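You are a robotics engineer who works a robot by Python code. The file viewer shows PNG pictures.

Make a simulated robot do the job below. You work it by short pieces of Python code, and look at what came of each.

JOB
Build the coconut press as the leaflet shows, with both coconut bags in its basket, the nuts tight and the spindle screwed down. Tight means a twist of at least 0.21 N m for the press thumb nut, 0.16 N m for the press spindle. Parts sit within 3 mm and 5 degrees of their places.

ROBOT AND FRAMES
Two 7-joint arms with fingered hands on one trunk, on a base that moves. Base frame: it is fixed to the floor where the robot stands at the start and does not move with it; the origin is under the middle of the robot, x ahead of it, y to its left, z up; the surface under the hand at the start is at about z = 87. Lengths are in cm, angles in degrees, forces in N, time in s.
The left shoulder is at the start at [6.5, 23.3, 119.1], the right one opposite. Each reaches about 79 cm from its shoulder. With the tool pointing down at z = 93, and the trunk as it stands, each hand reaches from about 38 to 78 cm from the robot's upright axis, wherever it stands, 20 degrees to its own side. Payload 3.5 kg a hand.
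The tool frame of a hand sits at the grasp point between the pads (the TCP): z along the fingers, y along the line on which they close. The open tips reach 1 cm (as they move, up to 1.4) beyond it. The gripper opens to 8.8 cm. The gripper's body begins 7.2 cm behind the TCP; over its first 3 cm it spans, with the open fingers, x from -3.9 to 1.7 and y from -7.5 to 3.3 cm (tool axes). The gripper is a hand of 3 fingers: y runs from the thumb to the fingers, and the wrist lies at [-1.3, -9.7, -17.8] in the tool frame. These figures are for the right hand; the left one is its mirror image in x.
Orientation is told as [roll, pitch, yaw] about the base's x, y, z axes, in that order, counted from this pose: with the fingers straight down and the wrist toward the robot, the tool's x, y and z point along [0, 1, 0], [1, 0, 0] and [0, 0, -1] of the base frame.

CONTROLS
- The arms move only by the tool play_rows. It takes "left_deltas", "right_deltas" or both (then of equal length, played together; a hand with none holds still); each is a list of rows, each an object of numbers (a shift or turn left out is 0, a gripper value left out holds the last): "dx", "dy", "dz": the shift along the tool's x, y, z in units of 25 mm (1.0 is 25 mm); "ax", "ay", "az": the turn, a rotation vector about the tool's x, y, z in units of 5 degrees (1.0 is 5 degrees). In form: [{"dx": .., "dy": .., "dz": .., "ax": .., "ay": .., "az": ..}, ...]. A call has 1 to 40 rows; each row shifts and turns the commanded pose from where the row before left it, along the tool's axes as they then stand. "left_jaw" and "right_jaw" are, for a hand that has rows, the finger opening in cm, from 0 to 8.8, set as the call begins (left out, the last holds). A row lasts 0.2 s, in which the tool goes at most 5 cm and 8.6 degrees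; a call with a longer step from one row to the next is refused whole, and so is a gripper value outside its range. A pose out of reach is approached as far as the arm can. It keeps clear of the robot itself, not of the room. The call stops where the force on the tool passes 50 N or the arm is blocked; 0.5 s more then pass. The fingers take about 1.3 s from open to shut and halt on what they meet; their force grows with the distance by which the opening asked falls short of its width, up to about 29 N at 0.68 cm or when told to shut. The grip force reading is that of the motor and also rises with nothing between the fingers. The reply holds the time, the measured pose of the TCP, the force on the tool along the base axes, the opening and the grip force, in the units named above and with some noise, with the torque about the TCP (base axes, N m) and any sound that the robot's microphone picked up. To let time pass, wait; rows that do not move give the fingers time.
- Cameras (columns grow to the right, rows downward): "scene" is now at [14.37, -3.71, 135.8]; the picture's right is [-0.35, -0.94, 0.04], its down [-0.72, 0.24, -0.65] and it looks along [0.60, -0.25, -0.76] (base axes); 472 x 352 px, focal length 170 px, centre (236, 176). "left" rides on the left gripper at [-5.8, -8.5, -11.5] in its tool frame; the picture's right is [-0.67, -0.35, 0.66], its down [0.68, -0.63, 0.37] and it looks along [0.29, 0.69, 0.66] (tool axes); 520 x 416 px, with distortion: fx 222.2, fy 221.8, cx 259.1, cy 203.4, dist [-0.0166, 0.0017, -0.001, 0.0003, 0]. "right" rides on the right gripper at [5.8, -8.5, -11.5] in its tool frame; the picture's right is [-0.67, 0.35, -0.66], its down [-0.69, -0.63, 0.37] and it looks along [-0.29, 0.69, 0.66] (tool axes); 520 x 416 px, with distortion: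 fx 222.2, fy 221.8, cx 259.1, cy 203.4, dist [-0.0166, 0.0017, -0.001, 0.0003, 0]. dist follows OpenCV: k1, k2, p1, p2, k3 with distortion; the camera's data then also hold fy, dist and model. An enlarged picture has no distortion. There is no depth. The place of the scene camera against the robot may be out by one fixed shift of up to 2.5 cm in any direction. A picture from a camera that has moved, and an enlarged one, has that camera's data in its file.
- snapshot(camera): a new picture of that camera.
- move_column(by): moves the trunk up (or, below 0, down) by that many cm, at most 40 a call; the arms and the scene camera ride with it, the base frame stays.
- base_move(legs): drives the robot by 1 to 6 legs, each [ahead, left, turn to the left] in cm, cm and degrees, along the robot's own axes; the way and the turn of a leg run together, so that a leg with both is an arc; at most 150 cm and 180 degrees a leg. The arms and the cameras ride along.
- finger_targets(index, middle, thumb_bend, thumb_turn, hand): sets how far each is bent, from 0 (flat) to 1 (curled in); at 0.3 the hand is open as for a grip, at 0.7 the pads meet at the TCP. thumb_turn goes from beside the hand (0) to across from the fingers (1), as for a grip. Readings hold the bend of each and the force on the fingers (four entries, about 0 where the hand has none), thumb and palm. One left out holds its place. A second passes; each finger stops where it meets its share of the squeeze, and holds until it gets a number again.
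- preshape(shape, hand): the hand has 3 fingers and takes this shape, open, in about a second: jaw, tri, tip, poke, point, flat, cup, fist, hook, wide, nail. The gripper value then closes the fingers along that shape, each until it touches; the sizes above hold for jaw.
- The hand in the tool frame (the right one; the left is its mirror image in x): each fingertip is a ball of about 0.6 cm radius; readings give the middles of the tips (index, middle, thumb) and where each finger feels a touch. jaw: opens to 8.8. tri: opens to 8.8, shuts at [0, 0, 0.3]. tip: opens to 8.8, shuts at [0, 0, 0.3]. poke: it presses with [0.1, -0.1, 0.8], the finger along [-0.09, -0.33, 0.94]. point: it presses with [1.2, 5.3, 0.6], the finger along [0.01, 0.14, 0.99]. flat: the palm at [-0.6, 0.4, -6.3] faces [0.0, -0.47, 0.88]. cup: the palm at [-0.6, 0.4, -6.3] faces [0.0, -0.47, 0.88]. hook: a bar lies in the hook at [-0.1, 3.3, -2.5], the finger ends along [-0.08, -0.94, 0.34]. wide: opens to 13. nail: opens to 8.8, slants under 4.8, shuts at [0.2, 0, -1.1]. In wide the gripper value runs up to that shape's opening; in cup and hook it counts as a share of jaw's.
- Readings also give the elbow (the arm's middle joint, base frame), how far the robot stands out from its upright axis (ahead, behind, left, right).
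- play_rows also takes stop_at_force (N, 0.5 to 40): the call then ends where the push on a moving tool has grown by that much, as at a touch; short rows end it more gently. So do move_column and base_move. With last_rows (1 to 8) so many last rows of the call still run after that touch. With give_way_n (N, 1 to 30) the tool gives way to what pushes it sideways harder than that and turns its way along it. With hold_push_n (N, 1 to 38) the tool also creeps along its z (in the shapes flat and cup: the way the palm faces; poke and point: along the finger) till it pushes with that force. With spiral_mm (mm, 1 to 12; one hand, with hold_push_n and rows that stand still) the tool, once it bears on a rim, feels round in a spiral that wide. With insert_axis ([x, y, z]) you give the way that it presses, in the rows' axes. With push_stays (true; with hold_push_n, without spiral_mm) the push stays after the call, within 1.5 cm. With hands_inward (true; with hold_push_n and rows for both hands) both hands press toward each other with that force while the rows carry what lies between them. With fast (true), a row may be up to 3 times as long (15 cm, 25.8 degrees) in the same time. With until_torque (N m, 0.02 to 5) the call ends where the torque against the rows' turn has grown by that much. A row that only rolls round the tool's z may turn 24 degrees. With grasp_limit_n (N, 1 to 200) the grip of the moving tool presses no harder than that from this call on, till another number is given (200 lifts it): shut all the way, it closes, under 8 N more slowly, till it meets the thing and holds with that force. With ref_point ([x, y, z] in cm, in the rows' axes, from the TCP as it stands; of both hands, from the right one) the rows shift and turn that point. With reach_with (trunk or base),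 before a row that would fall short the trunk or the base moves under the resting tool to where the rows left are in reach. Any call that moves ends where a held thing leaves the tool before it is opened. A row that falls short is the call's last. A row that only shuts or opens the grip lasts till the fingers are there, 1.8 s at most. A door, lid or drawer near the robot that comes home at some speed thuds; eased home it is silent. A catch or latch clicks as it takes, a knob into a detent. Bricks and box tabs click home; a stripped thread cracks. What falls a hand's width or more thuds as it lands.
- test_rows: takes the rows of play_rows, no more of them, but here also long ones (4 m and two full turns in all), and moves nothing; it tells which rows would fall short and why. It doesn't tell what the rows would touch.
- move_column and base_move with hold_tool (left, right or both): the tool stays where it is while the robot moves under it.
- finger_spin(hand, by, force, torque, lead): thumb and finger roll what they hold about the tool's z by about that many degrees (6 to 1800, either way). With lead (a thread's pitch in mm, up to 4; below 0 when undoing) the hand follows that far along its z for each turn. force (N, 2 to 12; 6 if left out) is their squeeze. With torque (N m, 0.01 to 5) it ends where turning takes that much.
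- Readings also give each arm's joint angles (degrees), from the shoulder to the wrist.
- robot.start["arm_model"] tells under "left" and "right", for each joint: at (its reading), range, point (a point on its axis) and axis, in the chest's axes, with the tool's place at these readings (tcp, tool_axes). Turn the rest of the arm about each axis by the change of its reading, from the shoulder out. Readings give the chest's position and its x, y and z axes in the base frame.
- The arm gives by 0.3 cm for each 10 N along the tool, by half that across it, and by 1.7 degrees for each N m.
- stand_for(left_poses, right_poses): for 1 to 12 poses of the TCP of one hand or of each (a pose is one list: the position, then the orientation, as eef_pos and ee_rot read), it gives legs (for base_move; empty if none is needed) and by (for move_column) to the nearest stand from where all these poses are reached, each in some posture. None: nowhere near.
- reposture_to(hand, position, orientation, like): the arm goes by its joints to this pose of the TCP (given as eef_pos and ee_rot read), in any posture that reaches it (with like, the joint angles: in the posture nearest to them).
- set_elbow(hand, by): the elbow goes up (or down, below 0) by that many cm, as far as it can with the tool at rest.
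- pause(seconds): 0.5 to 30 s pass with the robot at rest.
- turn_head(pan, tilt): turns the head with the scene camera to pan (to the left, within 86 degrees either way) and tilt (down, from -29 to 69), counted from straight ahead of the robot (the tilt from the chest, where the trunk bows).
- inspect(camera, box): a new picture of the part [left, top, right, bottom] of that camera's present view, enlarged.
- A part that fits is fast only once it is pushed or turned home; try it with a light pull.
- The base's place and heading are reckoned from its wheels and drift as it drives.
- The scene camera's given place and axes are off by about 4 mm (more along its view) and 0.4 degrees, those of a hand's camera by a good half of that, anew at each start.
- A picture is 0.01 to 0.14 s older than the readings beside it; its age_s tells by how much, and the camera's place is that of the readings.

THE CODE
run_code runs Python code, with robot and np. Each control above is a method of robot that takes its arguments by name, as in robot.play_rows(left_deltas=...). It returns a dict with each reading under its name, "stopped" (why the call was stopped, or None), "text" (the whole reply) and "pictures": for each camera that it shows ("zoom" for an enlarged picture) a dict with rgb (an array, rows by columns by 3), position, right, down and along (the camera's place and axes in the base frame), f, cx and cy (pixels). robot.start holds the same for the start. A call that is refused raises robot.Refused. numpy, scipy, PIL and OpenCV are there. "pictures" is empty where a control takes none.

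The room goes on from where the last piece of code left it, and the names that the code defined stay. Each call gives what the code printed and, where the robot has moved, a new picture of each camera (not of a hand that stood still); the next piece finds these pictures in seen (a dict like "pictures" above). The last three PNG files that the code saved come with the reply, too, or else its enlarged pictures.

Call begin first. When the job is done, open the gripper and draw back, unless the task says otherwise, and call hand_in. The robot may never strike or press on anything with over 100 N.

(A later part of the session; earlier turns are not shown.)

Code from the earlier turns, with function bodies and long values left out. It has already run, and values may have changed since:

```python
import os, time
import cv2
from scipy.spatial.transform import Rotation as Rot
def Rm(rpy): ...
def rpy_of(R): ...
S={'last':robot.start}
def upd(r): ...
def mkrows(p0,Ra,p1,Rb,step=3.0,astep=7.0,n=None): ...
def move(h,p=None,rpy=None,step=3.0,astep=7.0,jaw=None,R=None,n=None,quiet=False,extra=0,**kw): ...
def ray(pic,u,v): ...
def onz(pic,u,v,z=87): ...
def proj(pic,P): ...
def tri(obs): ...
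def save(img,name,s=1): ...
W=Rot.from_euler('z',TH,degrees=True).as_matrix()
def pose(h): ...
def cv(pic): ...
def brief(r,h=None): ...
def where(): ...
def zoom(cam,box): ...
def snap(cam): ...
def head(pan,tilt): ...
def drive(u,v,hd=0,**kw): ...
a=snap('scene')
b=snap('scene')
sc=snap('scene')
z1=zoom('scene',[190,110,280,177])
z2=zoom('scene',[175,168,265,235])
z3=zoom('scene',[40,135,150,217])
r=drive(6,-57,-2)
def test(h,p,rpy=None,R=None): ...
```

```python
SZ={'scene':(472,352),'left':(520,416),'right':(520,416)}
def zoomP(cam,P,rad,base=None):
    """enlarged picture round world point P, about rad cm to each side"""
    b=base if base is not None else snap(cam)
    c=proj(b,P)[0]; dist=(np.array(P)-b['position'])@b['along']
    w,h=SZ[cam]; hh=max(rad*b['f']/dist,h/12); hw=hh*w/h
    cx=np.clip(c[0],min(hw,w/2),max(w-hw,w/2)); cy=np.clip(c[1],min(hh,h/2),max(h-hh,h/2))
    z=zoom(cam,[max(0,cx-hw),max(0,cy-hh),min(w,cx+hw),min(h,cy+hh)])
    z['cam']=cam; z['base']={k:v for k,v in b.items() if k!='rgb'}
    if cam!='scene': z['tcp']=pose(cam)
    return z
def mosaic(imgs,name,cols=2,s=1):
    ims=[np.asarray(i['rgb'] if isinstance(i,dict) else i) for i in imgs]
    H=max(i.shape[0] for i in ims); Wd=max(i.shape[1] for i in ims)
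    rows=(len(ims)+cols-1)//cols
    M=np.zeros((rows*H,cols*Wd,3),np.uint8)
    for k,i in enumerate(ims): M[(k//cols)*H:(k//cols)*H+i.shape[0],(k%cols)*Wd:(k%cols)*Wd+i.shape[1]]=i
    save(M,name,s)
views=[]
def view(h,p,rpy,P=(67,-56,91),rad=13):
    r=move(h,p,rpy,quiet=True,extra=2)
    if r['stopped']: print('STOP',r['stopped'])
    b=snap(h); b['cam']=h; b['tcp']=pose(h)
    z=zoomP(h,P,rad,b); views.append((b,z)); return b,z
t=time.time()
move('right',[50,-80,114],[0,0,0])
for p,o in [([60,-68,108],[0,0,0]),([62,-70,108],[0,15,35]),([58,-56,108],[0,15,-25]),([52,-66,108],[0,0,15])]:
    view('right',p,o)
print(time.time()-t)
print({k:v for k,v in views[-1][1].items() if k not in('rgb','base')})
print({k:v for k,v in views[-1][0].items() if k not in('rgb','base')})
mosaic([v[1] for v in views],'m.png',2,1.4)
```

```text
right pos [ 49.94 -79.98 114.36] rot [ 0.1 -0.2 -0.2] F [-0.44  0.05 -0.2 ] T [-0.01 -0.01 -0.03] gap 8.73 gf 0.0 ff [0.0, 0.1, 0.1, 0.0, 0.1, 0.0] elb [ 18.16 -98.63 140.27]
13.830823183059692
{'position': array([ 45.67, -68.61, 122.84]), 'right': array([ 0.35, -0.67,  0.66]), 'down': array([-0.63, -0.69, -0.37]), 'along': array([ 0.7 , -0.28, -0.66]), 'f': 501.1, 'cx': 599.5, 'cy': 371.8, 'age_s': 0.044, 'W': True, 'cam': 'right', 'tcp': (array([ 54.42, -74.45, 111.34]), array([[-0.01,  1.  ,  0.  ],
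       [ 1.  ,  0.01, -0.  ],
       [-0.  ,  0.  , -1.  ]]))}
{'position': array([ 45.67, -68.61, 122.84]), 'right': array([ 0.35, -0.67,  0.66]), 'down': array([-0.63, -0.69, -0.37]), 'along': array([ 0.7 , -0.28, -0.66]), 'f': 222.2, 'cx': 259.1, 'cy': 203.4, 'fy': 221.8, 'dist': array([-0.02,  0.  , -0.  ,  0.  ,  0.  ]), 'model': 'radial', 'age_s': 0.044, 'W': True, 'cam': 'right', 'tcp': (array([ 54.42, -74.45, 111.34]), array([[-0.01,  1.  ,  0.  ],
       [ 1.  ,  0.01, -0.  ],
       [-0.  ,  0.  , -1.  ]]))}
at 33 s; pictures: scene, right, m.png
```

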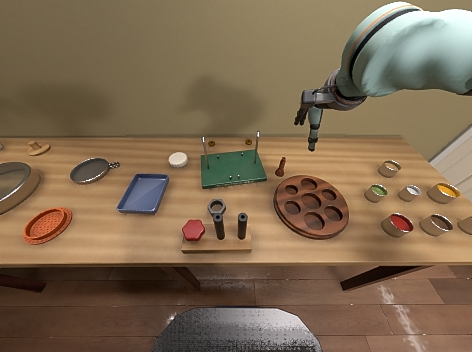

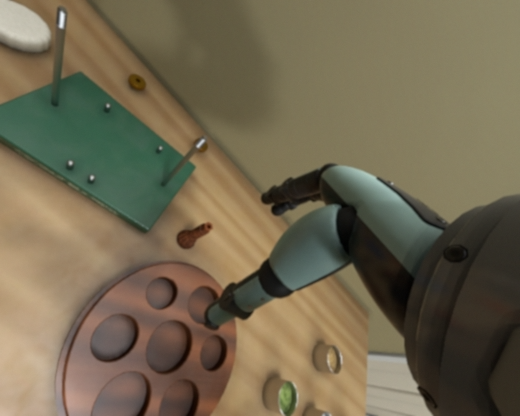

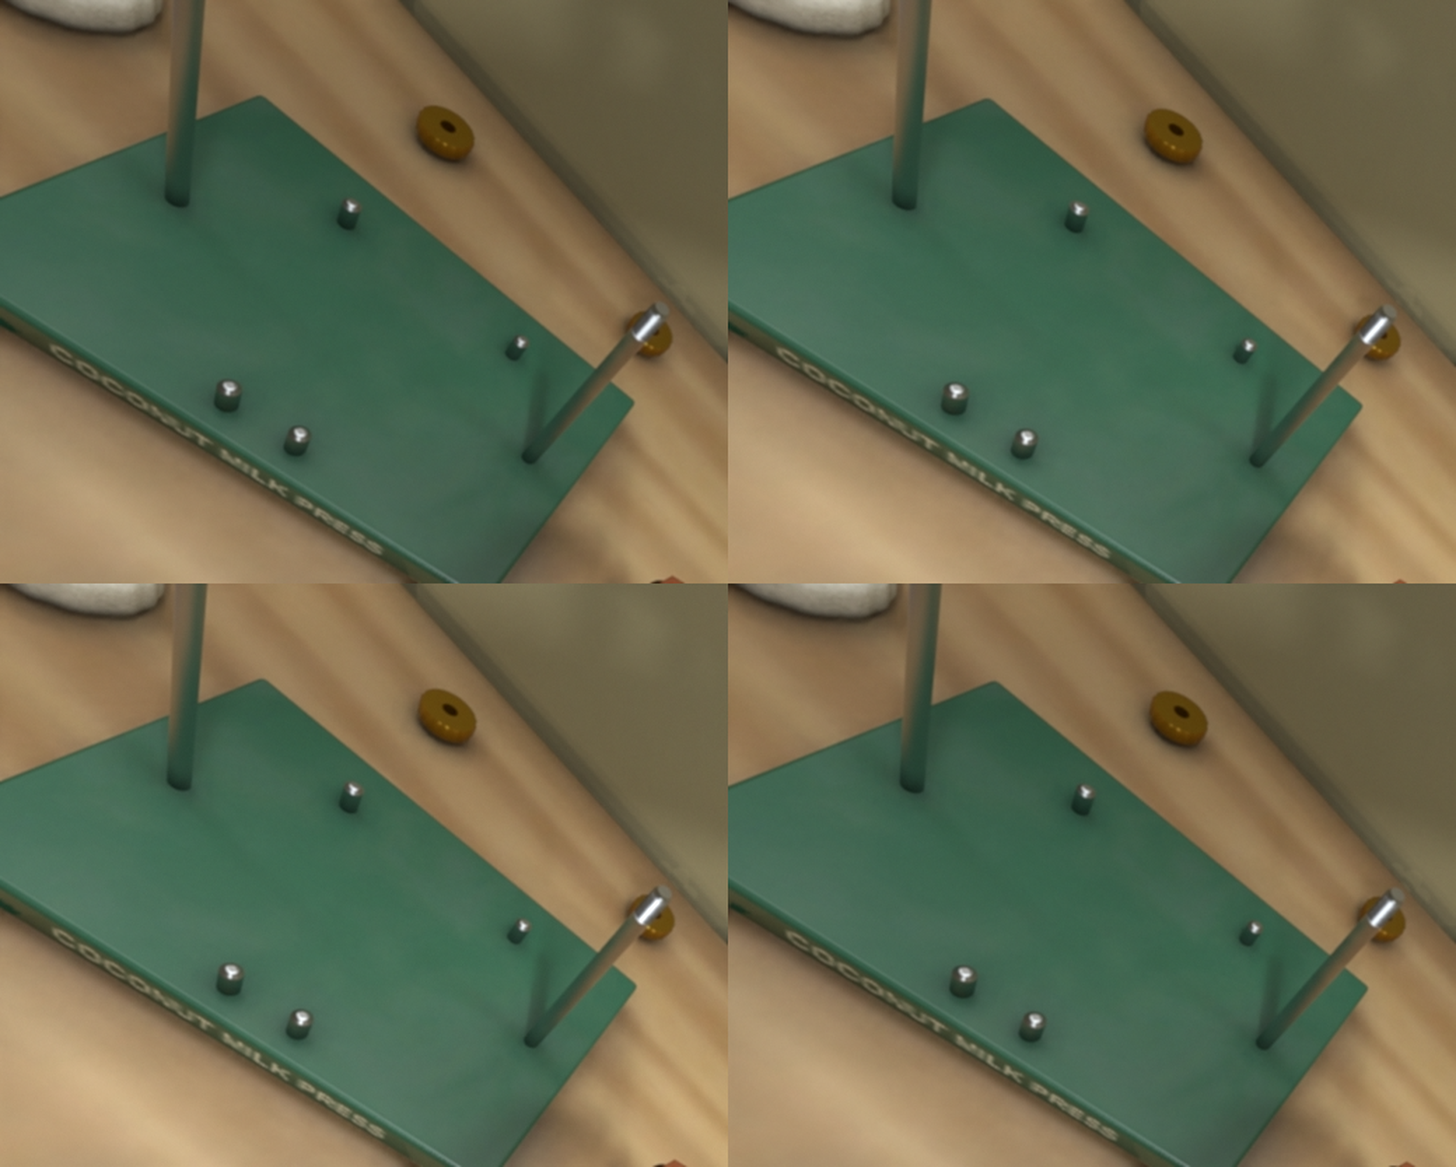

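```python
print(S['last']['text']); print(S['last']['stopped'])
for b,z in views: print(b['tcp'][0], rpy_of(b['tcp'][1]))
```

```text
time: 32.6
left_eef_pos: [37.35, -25.29, 120.11]
left_ee_rot: [0.0, 0.1, -22.5]
left_ft_force: [-0.3, 0.4, -0.7]
left_ft_torque: [0.0, -0.04, -0.03]
left_finger_gap: 8.78
left_finger_force: 0.0
left_shape: jaw
left_bend: [0.3, 0.3, 0.3, 0.97]
left_finger forces: [0.1, 0.0, 0.0, 0.0, 0.0, 0.1]
left_fingertips: [[-0.55, 4.83, 0.2], [0.88, 5.02, 0.33], [-0.08, -4.94, 0.15]]
left_joint angles: [76.4, 131.8, -55.7, 111.4, 138.0, -75.2, 27.7]
left_elbow: [2.91, -9.2, 131.06]
right_eef_pos: [24.9, -88.79, 111.34]
right_ee_rot: [-0.1, 0.0, -20.2]
right_ft_force: [0.5, -0.5, 1.0]
right_ft_torque: [-0.01, 0.03, 0.03]
right_finger_gap: 8.73
right_finger_force: 0.1
right_shape: jaw
right_bend: [0.3, 0.3, 0.3, 0.97]
right_finger forces: [0.0, 0.0, 0.1, 0.0, 0.0, 0.0]
right_fingertips: [[0.56, 4.92, 0.18], [-0.85, 5.02, 0.22], [-0.03, -4.97, 0.11]]
right_joint angles: [-65.5, 146.6, 90.8, 109.8, 102.6, -81.0, 92.0]
right_elbow: [-8.3, -103.12, 131.03]
right hand out of reach, approached as far as the arm can: row 1 (row 1: joint 1, 2 at its end (1 is at the shoulder); short by 2.3 cm and 3.0 degrees)
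right joints allow a turn about the tool's z of: [0.0, -70.0]
trunk travel left (down, up): [-24.9, 20.5]
robot x, y, heading: [-13.94, -55.74, -22.6]
stands out: [55.4, 26.5, 57.0, 48.4]
chest position: [-13.71, -55.74, 117.16]
chest axes: [[0.9168, -0.3824, -0.1147], [0.3849, 0.923, -0.0009], [0.1062, -0.0433, 0.9934]]
head pan, tilt: [-0.1, 42.0]
None
[ 54.42 -74.48 111.62] [-0.2  0.   0.3]
[ 54.54 -74.55 111.33] [-0.1  0.   0.3]
[ 54.4  -74.53 111.44] [-0.1  0.   0.3]
[ 54.42 -74.45 111.34] [-0.1  0.   0.3]
at 33 s; pictures: none, as the robot has not moved
```

```python
from scipy.optimize import least_squares
AM=robot.start['arm_model']
def chest():
    r=S['last']; return W@np.array(r['chest position']), W@np.array(r['chest axes']).T
def fk(h,q,ch=None,full=False):
    m=AM[h]; R=np.eye(3); t=np.zeros(3); pts=[]
    for i in range(7):
        a=np.array(m['axis'][i]); a=a/np.linalg.norm(a); p=np.array(m['point'][i])
        pts.append(R@p+t)
        Ri=Rot.from_rotvec(a*np.radians(q[i]-m['at'][i])).as_matrix()
        t=t+R@(p-Ri@p); R=R@Ri
    cp,cR=ch if ch is not None else chest()
    P=cp+cR@(R@np.array(m['tcp'])+t); RR=cR@R@np.array(m['tool_axes']).T
    if full: return P,RR,np.array([cp+cR@x for x in pts])
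    return P,RR
for h in('left','right'):
    P,RR,pts=fk(h,S['last'][h+'_joint angles'],full=True); print(h,P,pose(h)[0],rpy_of(RR)); print(pts)
def ik(h,P,R,q0,ch=None,wq=0.002):
    rg=np.array(AM[h]['range']); ch=ch if ch is not None else chest(); q0=np.clip(q0,rg[:,0]+1,rg[:,1]-1)
    def f(q):
        p,r=fk(h,q,ch); return np.r_[p-P,np.degrees(Rot.from_matrix(R.T@r).as_rotvec())*0.3,(q-q0)*wq]
    s=least_squares(f,q0,bounds=(rg[:,0],rg[:,1]),max_nfev=60)
    return s.x,np.linalg.norm(s.fun[:6])
def margin(h,q):
    rg=np.array(AM[h]['range']); return np.minimum(q-rg[:,0],rg[:,1]-q)
def postures(h,P,R,n=30,ch=None,seed=0):
    rg=np.array(AM[h]['range']); rs=np.random.RandomState(seed); out=[]
    for i in range(n):
        q,e=ik(h,np.array(P,float),R,rg[:,0]+rs.rand(7)*(rg[:,1]-rg[:,0]),ch)
        if e<0.1: out.append(q)
    out.sort(key=lambda q:-margin(h,q).min()); return out
for q in postures('right',[66,-57,98],Rm([0,0,0]),40):
    pts=fk('right',q,full=True)[2]; print(np.round(q),round(margin('right',q).min()),'elb',pts[3],'wr',pts[5])
```

```text
left [ 43.6  -10.36 120.14] [ 43.84 -10.61 120.11] [-0.03 -0.02 -2.05]
[[ 11.03 -39.71 116.79]
 [ 13.36 -33.5  118.  ]
 [ 10.38 -25.79 121.65]
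 [  6.06  -7.27 131.18]
 [ 15.04  -6.05 134.33]
 [ 33.96  -8.74 137.9 ]
 [ 37.27  -8.86 133.52]]
right [ 54.1  -74.3  111.54] [ 54.42 -74.45 111.34] [-0.2  -0.19  0.24]
[[  9.75 -74.29 116.87]
 [  7.83 -80.61 118.19]
 [ 13.29 -86.78 121.93]
 [ 28.11 -99.21 130.78]
 [ 34.91 -92.44 131.09]
 [ 44.35 -75.54 129.28]
 [ 47.67 -75.55 124.9 ]]
[104.  28. -94.  76.  87. -72.  99.] 51 elb [ 41.64 -81.88 123.1 ] wr [ 56.31 -58.27 115.78]
[ 96.  27. -82.  76.  82. -81.  98.] 50 elb [ 41.87 -82.83 119.59] wr [ 56.3  -58.27 115.77]
[ 89.  25. -70.  76.  77. -90.  96.] 48 elb [ 41.74 -83.04 115.92] wr [ 56.3  -58.27 115.77]
[ 82.  22. -59.  75.  71. -98.  94.] 45 elb [ 41.24 -82.49 112.24] wr [ 56.31 -58.27 115.77]
[ 112.   26. -107.   76.   92.  -62.   99.] 40 elb [ 41.   -80.05 126.62] wr [ 56.3  -58.28 115.78]
[ 107.   27. -100.   76. -128.   68. -118.] 36 elb [ 41.4  -81.16 124.74] wr [ 56.31 -58.28 115.77]
[  71.   12.  -38.   75.   58. -110.   86.] 35 elb [ 39.43 -79.54 106.34] wr [ 56.31 -58.27 115.77]
[ 105.   27.  -96.   76. -131.   71. -120.] 33 elb [ 41.57 -81.65 123.69] wr [ 56.31 -58.28 115.77]
[  69.    9.  -34.   75.   55. -111.   83.] 32 elb [ 38.88 -78.54 105.22] wr [ 56.31 -58.27 115.77]
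[  68.    6.  -29.   75.   50. -113.   80.] 29 elb [ 38.21 -77.32 104.13] wr [ 56.31 -58.27 115.77]
[  65.   -0.  -21.   74.   42. -114.   74.] 23 elb [ 37.02 -75.08 102.68] wr [ 56.3  -58.27 115.77]
[ 126.   17. -131.   75.  -94.   40. -106.] 16 elb [ 38.62 -74.38 131.72] wr [ 56.3  -58.28 115.77]
[ 131.   12. -141.   75.  -78.   31. -107.] 6 elb [ 37.27 -71.41 132.84] wr [ 56.31 -58.28 115.77]
[  87.   24.  -67.   76. -160.   92. -139.] 4 elb [ 41.63 -82.97 114.89] wr [ 56.31 -58.27 115.77]
[ 62. -20.   5.  74. 122. 110. 161.] 3 elb [ 33.   -67.16 101.5 ] wr [ 56.31 -58.27 115.77]
[  62.  -21.    8.   74.   10. -109.   49.] 2 elb [ 32.67 -66.5  101.64] wr [ 56.31 -58.27 115.77]
[ 134.    8. -147.   75.  -67.   26. -111.] 0 elb [ 36.43 -69.61 133.15] wr [ 56.31 -58.28 115.78]
[  70.   10.  -36.   75.  164.  111. -168.] 0 elb [ 39.08 -78.91 105.6 ] wr [ 56.3  -58.27 115.77]
[ 63.  -6. -13.  74. 138. 114. 172.] 0 elb [ 35.81 -72.75 101.76] wr [ 56.3  -58.27 115.77]
[  84.   23.  -63.   75. -164.   95. -143.] 0 elb [ 41.46 -82.79 113.59] wr [ 56.31 -58.28 115.77]
[  63.  -23.   10.   74.    7. -107.   47.] 0 elb [ 32.34 -65.81 101.84] wr [ 56.31 -58.26 115.78]
[  84.   23.  -63.   76. -164.   95. -143.] 0 elb [ 41.47 -82.79 113.6 ] wr [ 56.31 -58.28 115.77]
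[  68.    7.  -31.   75.  159.  112. -172.] 0 elb [ 38.53 -77.9  104.61] wr [ 56.3  -58.27 115.77]
[  70.   10.  -36.   75.  164.  111. -168.] 0 elb [ 39.08 -78.91 105.6 ] wr [ 56.3  -58.27 115.77]
[  68.    7.  -31.   75.  159.  112. -172.] 0 elb [ 38.52 -77.9  104.61] wr [ 56.3  -58.27 115.77]
[  63.  -23.   10.   74.    7. -107.   47.] 0 elb [ 32.34 -65.81 101.83] wr [ 56.31 -58.27 115.78]
[  63.  -23.   10.   74.    7. -107.   47.] 0 elb [ 32.34 -65.81 101.83] wr [ 56.31 -58.27 115.77]
at 33 s; pictures: none, as the robot has not moved
```

```python
def brief(r,h=None):
    for hh in ([h] if h else ['left','right']):
        p=W@np.array(r[hh+'_eef_pos']); R=W@Rm(r[hh+'_ee_rot'])
        print(hh,'pos',p,'rot',rpy_of(R),'F',W@np.array(r[hh+'_ft_force']),'T',W@np.array(r[hh+'_ft_torque']),'gap',r[hh+'_finger_gap'],'gf',r[hh+'_finger_force'],'ff',r[hh+'_finger forces'],'q',np.round(r[hh+'_joint angles']).astype(int))
    notes(r)
def notes(r):
    if r['stopped']: print('STOPPED',r['stopped'])
    std=('time:','left_','right_','trunk travel','robot x','stands out','chest ','head pan')
    for l in r['text'].split('\n'):
        if not l.startswith(std) or 'touch' in l: print('  >',l)
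def move(h,p=None,rpy=None,step=3.0,astep=7.0,jaw=None,R=None,n=None,quiet=False,extra=0,**kw):
    p0,Ra=pose(h)
    Rb=R if R is not None else (Ra if rpy is None else Rm(rpy))
    if p is None: p=p0
    rows=mkrows(p0,Ra,p,Rb,step,astep,n)+[{'dx':0}]*extra
    while rows:
        a={h+'_deltas':rows[:40]}; rows=rows[40:]
        if jaw is not None: a[h+'_jaw']=jaw
        r=upd(robot.play_rows(**a,**kw))
        if r['stopped'] or 'out of reach' in r['text']: break
    if not quiet: brief(r,h)
    else: notes(r)
    return r
def qnow(h): return np.array(S['last'][h+'_joint angles'],float)
def repost(h,p,rpy,like):
    R=Rm(rpy)
    r=upd(robot.reposture_to(hand=h,position=list(map(float,W.T@np.array(p,float))),orientation=list(map(float,rpy_of(W.T@R))),like=list(map(float,like)))); brief(r,h); return r
move('right',[42,-98,122],[0,0,0])
q1,e=ik('right',np.array([50,-76,120.]),Rm([0,0,0]),np.array([96,40,-80,90,90,-85,98.])); print(q1,e)
q0=qnow('right')
for s in np.linspace(0,1,9):
    P,RR,pts=fk('right',q0+(q1-q0)*s,full=True); print(round(s,2),P,pts[3],pts[5])
```

```text
right pos [ 42.22 -98.08 121.76] rot [0.1 0.2 0.4] F [-0.02 -0.22  0.3 ] T [-0.01 -0.03  0.03] gap 8.8 gf 0.0 ff [0.0, 0.1, 0.0, 0.0, 0.1, 0.0] q [-37 103  78 112 132 -99  58]
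  > right joints allow a turn about the tool's z of: [100.0, -50.0]
[ 114.19   77.98  -71.96  120.08  119.42 -100.07   98.42] 0.0006574298077192958
0.0 [ 41.86 -97.79 121.94] [   9.07 -109.75  126.41] [ 32.21 -99.12 139.74]
0.12 [ 42.47 -98.1  120.62] [   9.49 -110.37  124.25] [  32.49 -100.21  138.16]
0.25 [ 43.81 -97.05 119.19] [  11.14 -110.78  122.15] [  33.74 -100.33  136.5 ]
0.38 [ 45.67 -94.52 118.06] [  13.93 -110.8   120.68] [ 35.78 -99.05 135.19]
0.5 [ 47.58 -90.73 117.5 ] [  17.49 -110.26  120.31] [ 38.12 -96.24 134.58]
0.62 [ 49.07 -86.22 117.54] [  21.27 -109.08  121.35] [ 40.13 -92.07 134.79]
0.75 [ 49.89 -81.74 118.04] [  24.6  -107.29  123.88] [ 41.26 -87.03 135.62]
0.88 [ 50.1  -78.1  118.84] [  26.84 -105.    127.72] [ 41.27 -81.84 136.72]
1.0 [ 50. -76. 120.] [  27.44 -102.41  132.43] [ 40.31 -77.27 137.77]
at 36 s; pictures: scene, right
```

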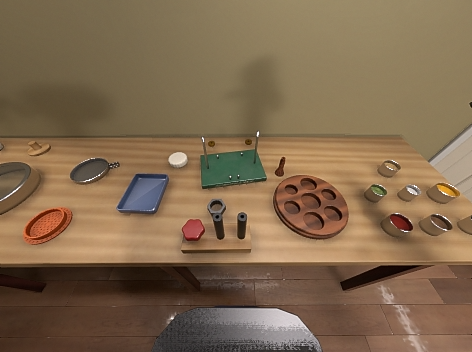

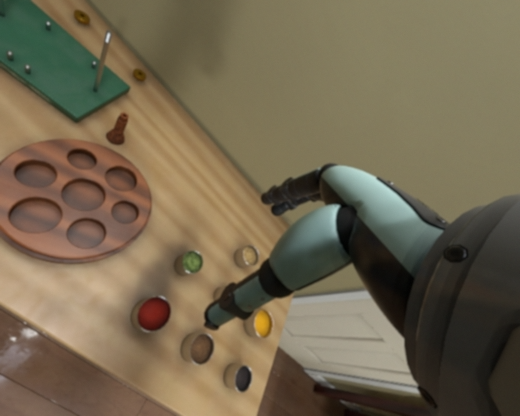

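```python
repost('right',[50,-76,120],[0,0,0],q1)
views=[]
def view(h,p,rpy,P=(67,-56,92),rad=15):
    r=move(h,p,rpy,quiet=True,extra=2)
    b=snap(h); b['cam']=h; b['tcp']=pose(h)
    z=zoomP(h,P,rad,b); views.append((b,z)); print(pose(h)[0],rpy_of(pose(h)[1]),qnow(h)); return b,z
for p,o in [([60,-66,109],[0,0,0]),([62,-70,108],[0,15,35]),([58,-54,108],[0,15,-25]),([52,-66,108],[0,0,15])]:
    view('right',p,o)
mosaic([v[1] for v in views],'m.png',2,1.4)
```

```text
right pos [ 50.04 -75.89 119.97] rot [0.2 0.2 0. ] F [-0.13 -0.8   0.5 ] T [-0.03  0.02  0.01] gap 8.8 gf 0.1 ff [0.0, 0.0, 0.0, 0.1, 0.0, 0.0] q [ 115   78  -72  121  120 -101   99]
  > right joints allow a turn about the tool's z of: [90.0, -130.0]
[ 59.9  -66.28 109.13] [-0.2  0.  -0.1] [104.2  51.7 -78.  102.9  97.1 -92.2 103. ]
  > right joints allow a turn about the tool's z of: [120.0, -70.0]
[ 62.15 -69.68 107.85] [ 0.1 14.8 35.4] [ 95.8  49.8 -68.   81.8 118.3 -91.3  43.1]
  > right joints allow a turn about the tool's z of: [40.0, -140.0]
[ 58.02 -54.03 108.03] [  0.1  14.6 -25.6] [ 118.8   25.8  -90.8   75.6  125.4 -100.8  127.7]
  > right joints allow a turn about the tool's z of: [100.0, -110.0]
[ 52.06 -65.97 107.89] [-0.2  0.3 15.2] [105.1  61.  -79.6 121.6  95.3 -82.6  96.5]
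at 49 s; pictures: scene, right, m.png
```

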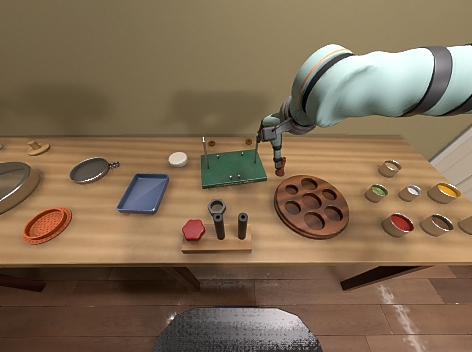

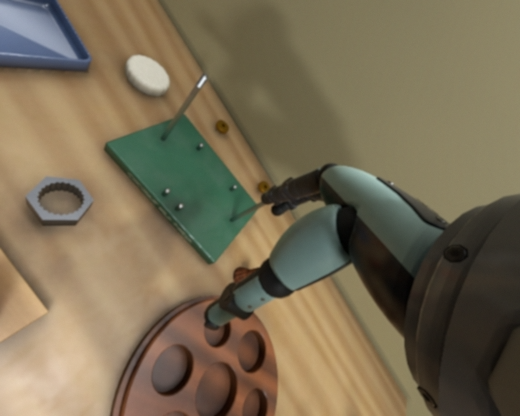

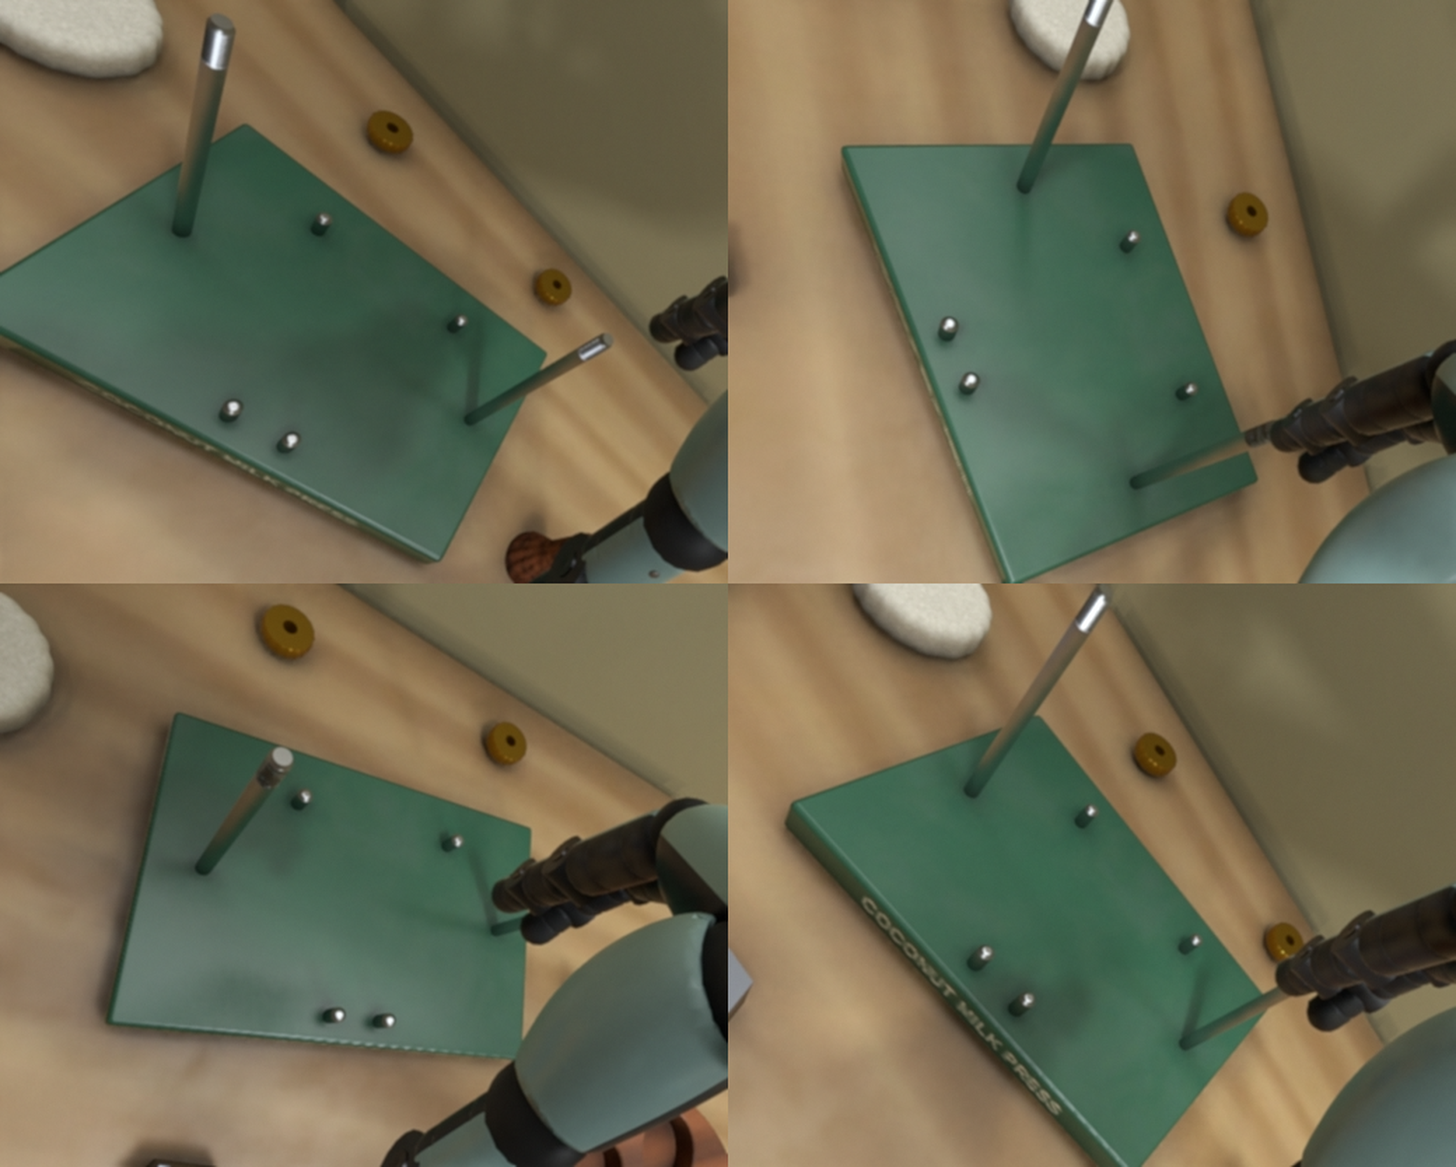

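```python
def mpt(pics,x,y,s=1.4,cols=2,w=520,h=416):
    x=(x+.5)/s; y=(y+.5)/s; k=int(y//h)*cols+int(x//w); return (pics[k],x%w-.5,y%h-.5)
Z=[v[1] for v in views]
F={'nutL':[(391,128),(1251,211),(290,627),(1159,750)],'nutR':[(557,285),(510,741),(1289,939)],
'tipL':[(219,22),(282,758)],'footL':[(182,230),(1025,187),(203,868),(973,790)],'footR':[(471,419),(1136,482),(1187,1043)],
'cBL':[(245,124),(1133,144),(176,713)],'cBR':[(547,353),(1257,481),(531,828)],'cFL':[(843,148),(108,1021),(792,804)],
'pBL':[(323,217),(1133,236),(303,795),(1091,811)],'pBR':[(461,320),(1191,388),(456,842),(1196,939)],'pFL':[(232,406),(949,323),(337,1014),(986,952)],'pFR':[(290,438),(971,379),(388,1020),(1028,999)]}
G={}
for k,v in F.items():
    G[k],e=tri([mpt(Z,*xy) for xy in v]); print(k,G[k],e)
```

```text
nutL [ 81.16 -48.92  88.79] [0.11, 0.1, 0.07, 0.09]
nutR [ 81.74 -64.93  88.74] [0.06, 0.11, 0.1]
tipL [ 65.26 -48.84 103.29] [0.02, 0.02]
footL [ 65.38 -48.81  89.62] [0.11, 0.16, 0.17, 0.11]
footR [ 67.38 -65.98  90.05] [0.06, 0.07, 0.1]
cBL [ 72.78 -45.21  89.27] [0.11, 0.25, 0.15]
cBR [ 75.66 -67.5   89.16] [0.03, 0.01, 0.03]
cFL [ 57.41 -47.23  89.24] [0.11, 0.07, 0.09]
pBL [ 70.57 -52.09  90.71] [0.02, 0.1, 0.14, 0.14]
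pBR [ 71.66 -61.4   90.81] [0.05, 0.12, 0.21, 0.13]
pFL [ 59.92 -56.79  90.76] [0.07, 0.13, 0.11, 0.15]
pFR [ 60.29 -59.58  90.75] [0.05, 0.12, 0.12, 0.17]
at 49 s; pictures: none, as the robot has not moved
```

```python
move('right',[50,-84,116],[0,0,0])
sc=snap('scene')
Pplate=onz(sc,47,227,88.2); Ppan=onz(sc,90,170,89.3); print(Pplate,Ppan)
CAM={'left':np.array([-5.8,-8.5,-11.5]),'right':np.array([5.8,-8.5,-11.5])}
def lookpose(h,P,rpy,tp=(-6.8,3.5,11.5)):
    tp=np.array(tp,float)
    if h=='right': tp[0]*=-1
    return np.array(P)-Rm(rpy)@tp
def chain(h,poses):
    q=qnow(h)
    for p,o in poses:
        q,e=ik(h,np.array(p,float),Rm(o),q,wq=0.004); print(np.array(p),o,np.round(q),round(e,2),round(margin(h,q).min()))
PL=[(lookpose('left',Pplate,o,tp),o) for o,tp in [([0,0,0],(-6.8,3.5,12)),([0,0,45],(-7,0,12)),([20,0,45],(-4,3,13)),([0,22,30],(-7,-2,12)),([0,22,-20],(-6,3,13)),([-20,10,-40],(-9,6,13)),([10,-10,-40],(-6,0,12)),([22,0,0],(-8,2,14))]]
chain('left',PL)
```

```text
right pos [ 50.2  -84.2  115.92] rot [ 0.2 -0.1  0.4] F [-0.59 -0.43 -0.4 ] T [0.04 0.01 0.  ] gap 8.8 gf 0.1 ff [0.0, 0.1, 0.1, 0.0, 0.1, 0.0] q [107  93 -75 124 113 -87  82]
  > right joints allow a turn about the tool's z of: [100.0, -90.0]
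[45.23 -2.79 88.2 ] [67.25 -4.47 89.3 ]
[ 41.73   4.01 100.2 ] [0, 0, 0] [  80.  128. -102.   98.  140.  -38.  -22.] 0.01 19
[ 40.28   2.16 100.2 ] [0, 0, 45] [  84.  131. -101.  118.   80.  -54.   81.] 0.02 16
[ 43.6   -5.39 101.78] [20, 0, 45] [ 89. 114. -94. 125.  89. -99. 108.] 0.01 19
[47.23  6.45 98.58] [0, 22, 30] [ 78. 106. -94.  73. 129. -69.  33.] 0.01 35
[ 49.24   2.14 101.38] [0, 22, -20] [ 80. 103. -88.  72. 142. -80. -13.] 0.0 22
[50.21  9.88 98.24] [-20, 10, -40] [  64.   77.  -61.   11.  164. -118.  -40.] 3.61 0
[ 45.98   1.58 100.86] [10, -10, -40] [  59.   77.  -23.    2.  164. -137.  -49.] 7.72 0
[ 43.23  -0.61 104.18] [22, 0, 0] [  80.   75.  -46.    2.  133. -124.  -18.] 16.21 0
at 51 s; pictures: scene, right
```

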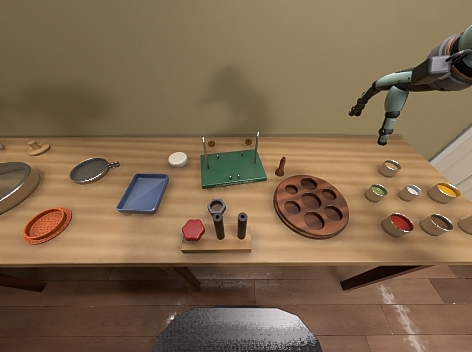

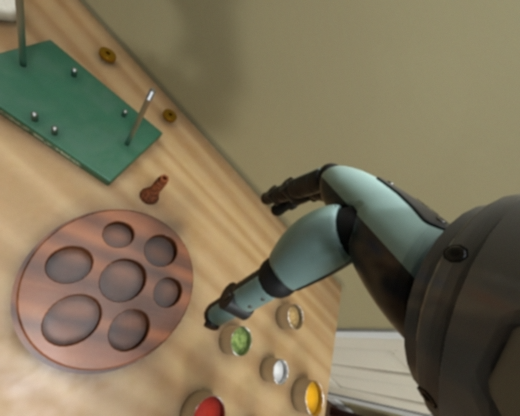

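```python
PL=[(lookpose('left',Pplate,o,tp),o) for o,tp in [([0,0,10],(-6.8,3.5,12)),([0,0,45],(-7,0,12)),([20,0,45],(-4,3,13)),([0,0,85],(-8,3,12)),([0,22,70],(-6,-2,13)),([-20,15,45],(-9,6,13)),([0,25,20],(-7,-2,12)),([0,22,-10],(-6,3,13))]]
chain('left',PL)
```

```text
[ 40.6   3.3 100.2] [0, 0, 10] [ 73. 131. -97. 105. 125. -31.  -2.] 0.01 16
[ 40.28   2.16 100.2 ] [0, 0, 45] [ 75. 131. -94. 118.  80. -51.  82.] 0.02 16
[ 43.6   -5.39 101.78] [20, 0, 45] [ 81. 114. -86. 125.  89. -99. 108.] 0.01 19
[ 37.    -5.08 100.2 ] [0, 0, 85] [  77.  124.  -88.  133.   96. -101.  152.] 0.0 11
[41.89  5.58 99.5 ] [0, 22, 70] [ 80. 116. -95.  90. 118. -77.  85.] 0.01 31
[33.68  3.91 98.58] [-20, 15, 45] [ 101.  143. -117.  104.  120.  -54.   44.] 0.01 4
[49.31  6.15 98.23] [0, 25, 20] [  93.   98. -113.   64.  139.  -71.   18.] 0.01 25
[ 48.33   2.76 101.38] [0, 22, -10] [  97.  105. -108.   74.  140.  -75.   -5.] 0.0 24
at 51 s; pictures: none, as the robot has not moved
```

```python
views_press_R=views; views=[]
PL[5]=(lookpose('left',Pplate,[-15,12,50],(-6,0,13)),[-15,12,50])
move('left',[44,-2,110],[0,0,10])
for p,o in PL: view('left',p,o,P=Pplate,rad=6.5)
views_plate_L=views
mosaic([v[1] for v in views],'m.png',3,0.9)
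```

```text
left pos [ 43.94  -1.91 110.12] rot [-0.   0.2 10.2] F [0.12 0.26 0.3 ] T [0.03 0.01 0.02] gap 8.78 gf 0.0 ff [0.1, 0.0, 0.1, 0.0, 0.0, 0.0] q [ 72 133 -76 109 124 -52  21]
  > left joints allow a turn about the tool's z of: [50.0, -90.0]
  > left joints allow a turn about the tool's z of: [60.0, 0.0]
[ 40.75   3.32 100.1 ] [ 0.  -0.4  9.5] [ 74.7 131.4 -98.8 104.6 126.3 -31.4  -3.8]
  > left joints allow a turn about the tool's z of: [10.0, -70.0]
[ 40.27   2.12 100.21] [ 0.2  0.3 45.3] [ 55.6 131.5 -80.3 117.4  80.8 -43.1  83.5]
  > left joints allow a turn about the tool's z of: [120.0, -40.0]
[ 43.49  -5.47 101.83] [19.7 -0.3 45. ] [ 54.2 114.9 -59.6 125.   90.3 -95.4 107.4]
  > left joints allow a turn about the tool's z of: [60.0, -20.0]
[ 37.13  -5.14 100.13] [ 0.4 -0.1 84.7] [ 52.9 125.2 -66.7 132.6  95.9 -92.7 150. ]
  > left joints allow a turn about the tool's z of: [50.0, -70.0]
[41.96  5.72 99.58] [-0.2 22.  69.9] [ 56.8 116.6 -74.9  88.6 121.5 -73.2  82. ]
  > left joints allow a turn about the tool's z of: [70.0, -90.0]
[39.57  4.82 99.03] [-14.8  11.9  50.5] [ 62.4 129.2 -91.4 102.  119.5 -37.   51.8]
  > left joints allow a turn about the tool's z of: [40.0, -110.0]
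[49.33  6.05 98.31] [-0.3 25.3 19.6] [ 69.7  98.9 -82.5  63.4 133.9 -77.3  21.6]
  > left joints allow a turn about the tool's z of: [50.0, -130.0]
[ 48.45   2.76 101.42] [ 0.3 21.7 -9.7] [ 69.  105.3 -77.3  74.7 138.2 -77.7  -3.4]
at 66 s; pictures: scene, left, m.png
```

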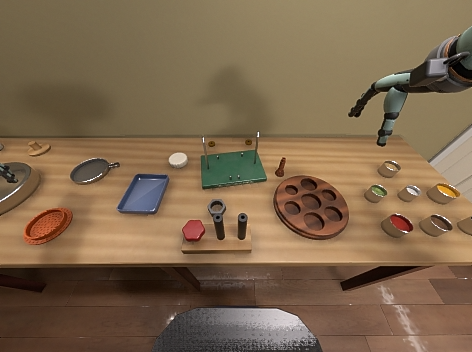

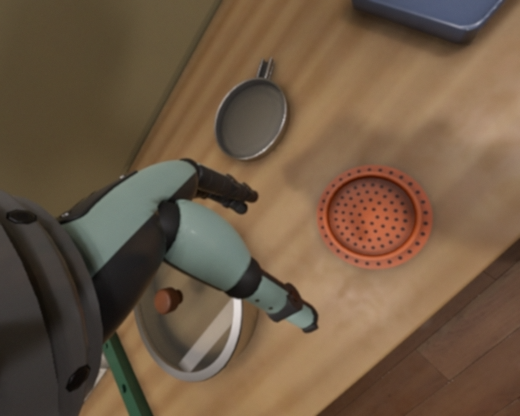

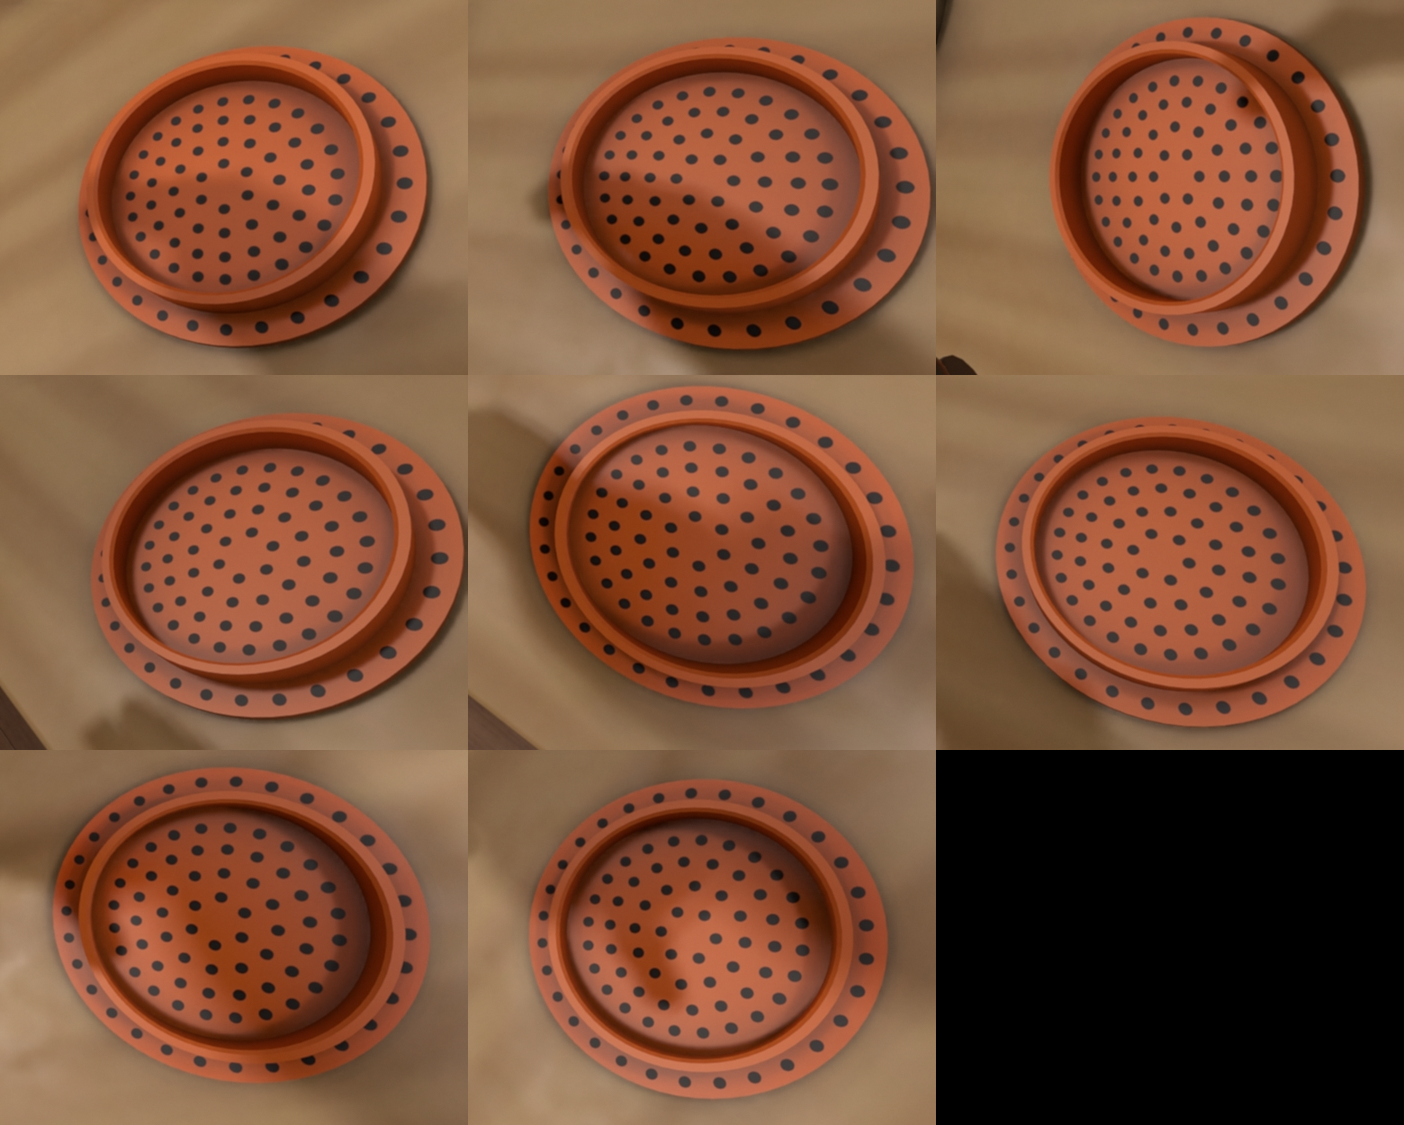

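```python
from scipy import ndimage as ndi
from scipy.spatial import cKDTree
def dots(pic):
    im=cv2.GaussianBlur(pic['rgb'].astype(np.float32),(0,0),0.8)
    ch=(im[...,0]-im[...,1])/(im[...,0]+6)
    org=ch>0.36
    lab,n=ndi.label(org); big=lab==(np.argmax(np.bincount(lab.ravel())[1:])+1)
    holes=ndi.binary_fill_holes(big)&~big
    lab,n=ndi.label(holes); out=[]
    Rr=im[...,0]
    for i,sl in enumerate(ndi.find_objects(lab)):
        m=lab==i+1; a=m.sum()
        if a<15 or a>500: continue
        md=ndi.binary_dilation(m,iterations=3); ring=ndi.binary_dilation(md,iterations=1)&~md
        bg=np.median(Rr[ring]); lo=Rr[m].min()
        if Rr[ring].std()>0.12*(bg-lo)+2: continue
        mm=md&(Rr<(bg+lo)/2); yy,xx=np.nonzero(mm)
        if len(xx)<10: continue
        out.append((xx.mean(),yy.mean()))
    return np.array(out)
def onz_many(pic,uv,z):
    return np.array([onz(pic,u,v,z) for u,v in uv])
def corr(pic,x,dp=None):
    """camera pose corrected by mount error x (shift, rotvec in camera axes)"""
    q=dict(pic); C=np.array([pic['right'],pic['down'],pic['along']]).T
    q['position']=pic['position']+C@x[:3]; C=C@Rot.from_rotvec(np.radians(x[3:6])).as_matrix()
    if dp is not None:
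        q['position']=q['position']+dp[:3]; C=Rot.from_rotvec(np.radians(dp[3:])).as_matrix()@C
    q['right'],q['down'],q['along']=C.T; return q
def match_dots(Zs,z0):
    D=[dots(z) for z in Zs]; print([len(d) for d in D])
    XY=[onz_many(z,d,z0)[:,:2] for z,d in zip(Zs,D)]
    k0=int(np.argmax([len(d) for d in D])); ref=XY[k0].copy(); obs=[]
    for k,xy in enumerate(XY):
        best=None; T=cKDTree(ref)
        for dx in np.arange(-.8,.81,.05):
            for dy in np.arange(-.8,.81,.05):
                s=np.minimum(T.query(xy+[dx,dy])[0],0.25).mean()
                if best is None or s<best[0]: best=(s,dx,dy)
        d,idx=T.query(xy+best[1:]); print(k,np.array(best),(d<0.2).sum(),len(d))
        for j in range(len(xy)):
            if d[j]<0.2: obs.append((k,idx[j],*D[k][j]))
            elif d[j]>0.5: ref=np.vstack([ref,xy[j]+best[1:]]); obs.append((k,len(ref)-1,*D[k][j]))
    return ref,np.array(obs)
def calib(Zs,ref,obs,z0):
    n=len(Zs); m=len(ref); kk=obs[:,0].astype(int); ii=obs[:,1].astype(int)
    def f(x):
        P=np.c_[x[7+6*n:].reshape(m,2),np.full(m,x[6])]; res=[]
        for k in range(n):
            s=kk==k; res.append(((proj(corr(Zs[k],x[:6],x[7+6*k:13+6*k]),P[ii[s]])-obs[s,2:])/0.4).ravel())
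        res.append(x[:6]/np.array([.3,.3,.3,.3,.3,.3])); res.append((x[7:7+6*n].reshape(n,6)/np.array([.03,.03,.03,.06,.06,.06])).ravel())
        return np.concatenate(res)
    s=least_squares(f,np.r_[np.zeros(6),z0,np.zeros(6*n),ref.ravel()],loss='soft_l1')
    cov=np.linalg.inv(s.jac.T@s.jac); print('mount',s.x[:6],'z',s.x[6],'sd',np.sqrt(np.diag(cov)[:7])); print('rms px',np.sqrt(np.mean(s.fun[:2*len(obs)]**2))*0.4); print(s.x[7:7+6*n].reshape(n,6))
    return s.x[:6],np.c_[s.x[7+6*n:].reshape(m,2),np.full(m,s.x[6])]
Zs=[v[1] for v in views_plate_L]
ref,obs=match_dots(Zs,88.0)
xl,Pd=calib(Zs,ref,obs,88.0)
```

```text
[67, 53, 68, 63, 64, 79, 70, 76]
0 [ 0.02 -0.15  0.  ] 67 67
1 [ 0.03 -0.15  0.3 ] 51 53
2 [ 0.03 -0.2   0.4 ] 64 68
3 [ 0.03 -0.3   0.25] 63 63
4 [ 0.03 -0.4  -0.1 ] 60 64
5 [0. 0. 0.] 79 79
6 [ 0.03 -0.4   0.1 ] 69 70
7 [ 0.03 -0.2   0.05] 76 76
mount [ 0.02  0.07  0.06  0.11 -0.02  0.06] z 87.35227020072594 sd [0.13 0.06 0.22 0.13 0.09 0.14 0.1 ]
rms px 0.2554307126558248
[[-0.1  -0.04  0.01 -0.04  0.11 -0.01]
 [ 0.01  0.13 -0.03  0.03  0.01  0.06]
 [ 0.06 -0.02 -0.02 -0.09 -0.05 -0.06]
 [-0.04  0.01 -0.05 -0.05  0.02  0.05]
 [-0.04 -0.05  0.01 -0.01  0.04 -0.03]
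 [ 0.09  0.    0.06  0.01 -0.07 -0.02]
 [-0.02  0.02  0.06  0.18 -0.03  0.01]
 [ 0.05  0.01 -0.01 -0.01 -0.05 -0.01]]
at 66 s; pictures: none, as the robot has not moved
```

```python
for i in range(6):
    r=robot.snapshot(camera='left'); p=r['pictures']['left']; print(p['position'],np.round(p['along'],4).tolist(),r.get('left_eef_pos'),r.get('left_ee_rot'),r.get('time'))
for i in range(4):
    r=upd(robot.pause(seconds=0.5)); p=robot.snapshot(camera='left')['pictures']['left']; print(r['left_eef_pos'],r['left_ee_rot'],r['right_eef_pos'],r['chest position'],p['position'],np.round(p['along'],4).tolist(), r['robot x, y, heading'])
for b,z in views_plate_L:
    P,R=b['tcp']; C=np.array([b['right'],b['down'],b['along']]).T
    print(R.T@(b['position']-P), R.T@(z['position']-P), Rot.from_matrix(R.T@C).as_euler('xyz',degrees=True))
```

```text
[ 40.11 -17.37 115.09] [0.4916, 0.0465, -0.8696] None None None
[ 40.11 -17.37 115.09] [0.4916, 0.0465, -0.8696] None None None
[ 40.11 -17.37 115.09] [0.4916, 0.0465, -0.8696] None None None
[ 40.11 -17.37 115.09] [0.4916, 0.0465, -0.8696] None None None
[ 40.11 -17.37 115.09] [0.4916, 0.0465, -0.8696] None None None
[ 40.11 -17.37 115.09] [0.4916, 0.0465, -0.8696] None None None
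[46.33, -14.36, 101.42] [0.3, 21.7, -30.2] [17.52, -96.52, 115.97] [-13.71, -55.73, 117.42] [ 40.1  -17.36 115.1 ] [0.4915, 0.0469, -0.8697] [-13.95, -55.74, -22.6]
[46.33, -14.37, 101.42] [0.3, 21.7, -30.2] [17.52, -96.52, 115.97] [-13.71, -55.73, 117.42] [ 40.1  -17.36 115.1 ] [0.4915, 0.0469, -0.8696] [-13.95, -55.74, -22.6]
[46.33, -14.37, 101.42] [0.3, 21.7, -30.2] [17.52, -96.52, 115.97] [-13.71, -55.73, 117.42] [ 40.1  -17.36 115.1 ] [0.4915, 0.0469, -0.8696] [-13.94, -55.74, -22.6]
[46.33, -14.37, 101.42] [0.3, 21.7, -30.2] [17.52, -96.52, 115.97] [-13.71, -55.73, 117.42] [ 40.1  -17.36 115.1 ] [0.4915, 0.0469, -0.8696] [-13.94, -55.74, -22.6]
[ -5.66  -8.43 -11.44] [ -5.66  -8.43 -11.44] [  28.89  -41.07 -152.49]
[ -5.77  -8.56 -11.52] [ -5.77  -8.56 -11.52] [  29.09  -40.94 -152.63]
[ -5.8   -8.41 -11.45] [ -5.8   -8.41 -11.45] [  28.65  -40.99 -152.38]
[ -5.84  -8.37 -11.49] [ -5.84  -8.37 -11.49] [  28.92  -40.89 -152.6 ]
[ -5.86  -8.39 -11.55] [ -5.86  -8.39 -11.55] [  29.08  -41.   -152.67]
[ -5.67  -8.52 -11.39] [ -5.67  -8.52 -11.39] [  28.85  -41.14 -152.5 ]
[ -5.81  -8.5  -11.26] [ -5.81  -8.5  -11.26] [  28.99  -41.15 -152.52]
[ -5.66  -8.67 -11.29] [ -5.66  -8.67 -11.29] [  28.94  -40.94 -152.4 ]
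at 68 s; pictures: scene
```

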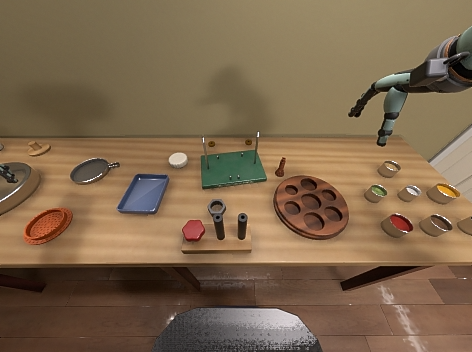

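```python
def mount_of(vs):
    ts=[];Rs=[]
    for b,z in vs:
        P,R=b['tcp']; C=np.array([b['right'],b['down'],b['along']]).T
        ts.append(R.T@(b['position']-P)); Rs.append(R.T@C)
    return np.mean(ts,0),Rot.from_matrix(np.array(Rs)).mean().as_matrix()
MT={'left':mount_of(views_plate_L),'right':mount_of(views_press_R)}
def fromtcp(z,a=1.0):
    q=dict(z); P,R=z['tcp']; t,C=MT[z['cam']]
    C0=np.array([z['right'],z['down'],z['along']]).T
    q['position']=z['position']+a*(P+R@t-z['position'])
    rv=Rot.from_matrix(R@C@C0.T).as_rotvec()
    q['right'],q['down'],q['along']=(Rot.from_rotvec(a*rv).as_matrix()@C0).T; return q
for a in (1.0,0.5):
    xl2,Pd2=calib([fromtcp(z,a) for z in Zs],ref,obs,88.0)
for z in Zs: print(fromtcp(z)['position']-z['position'])
```

```text
mount [ 0.16 -0.    0.    0.   -0.04  0.03] z 87.40919578479458 sd [0.12 0.06 0.19 0.13 0.09 0.13 0.08]
rms px 0.2673318600190768
[[ 0.    0.01  0.02  0.03  0.02 -0.01]
 [ 0.    0.02  0.08  0.03 -0.04  0.07]
 [ 0.07 -0.03  0.   -0.09 -0.01 -0.02]
 [-0.01  0.01  0.   -0.03 -0.04  0.14]
 [ 0.02 -0.02  0.06  0.   -0.04  0.05]
 [-0.01 -0.   -0.02  0.02  0.06 -0.02]
 [-0.03 -0.   -0.11  0.06 -0.05 -0.05]
 [-0.01  0.01 -0.08 -0.01  0.04 -0.09]]
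mount [ 0.12  0.04  0.09  0.06 -0.03  0.04] z 87.37310742226543 sd [0.12 0.06 0.2  0.13 0.09 0.13 0.09]
rms px 0.26115146715591175
[[-0.04 -0.01  0.01 -0.01  0.08 -0.01]
 [ 0.01  0.06  0.02  0.05 -0.02  0.07]
 [ 0.07 -0.02 -0.01 -0.09 -0.02 -0.03]
 [-0.02  0.01 -0.02 -0.05 -0.01  0.09]
 [-0.01 -0.04  0.04 -0.02  0.01  0.01]
 [ 0.03 -0.    0.01  0.01 -0.02 -0.02]
 [-0.03  0.01 -0.02  0.12 -0.04 -0.02]
 [ 0.02  0.01 -0.04  0.   -0.01 -0.05]]
[-0.04 -0.11 -0.02]
[ 0.05  0.06 -0.09]
[-0.08 -0.01 -0.01]
[-0.09 -0.1  -0.06]
[-0.14 -0.09 -0.08]
[ 0.09 -0.01  0.05]
[0.06 0.08 0.14]
[ 0.2  -0.13  0.05]
at 68 s; pictures: none, as the robot has not moved
```

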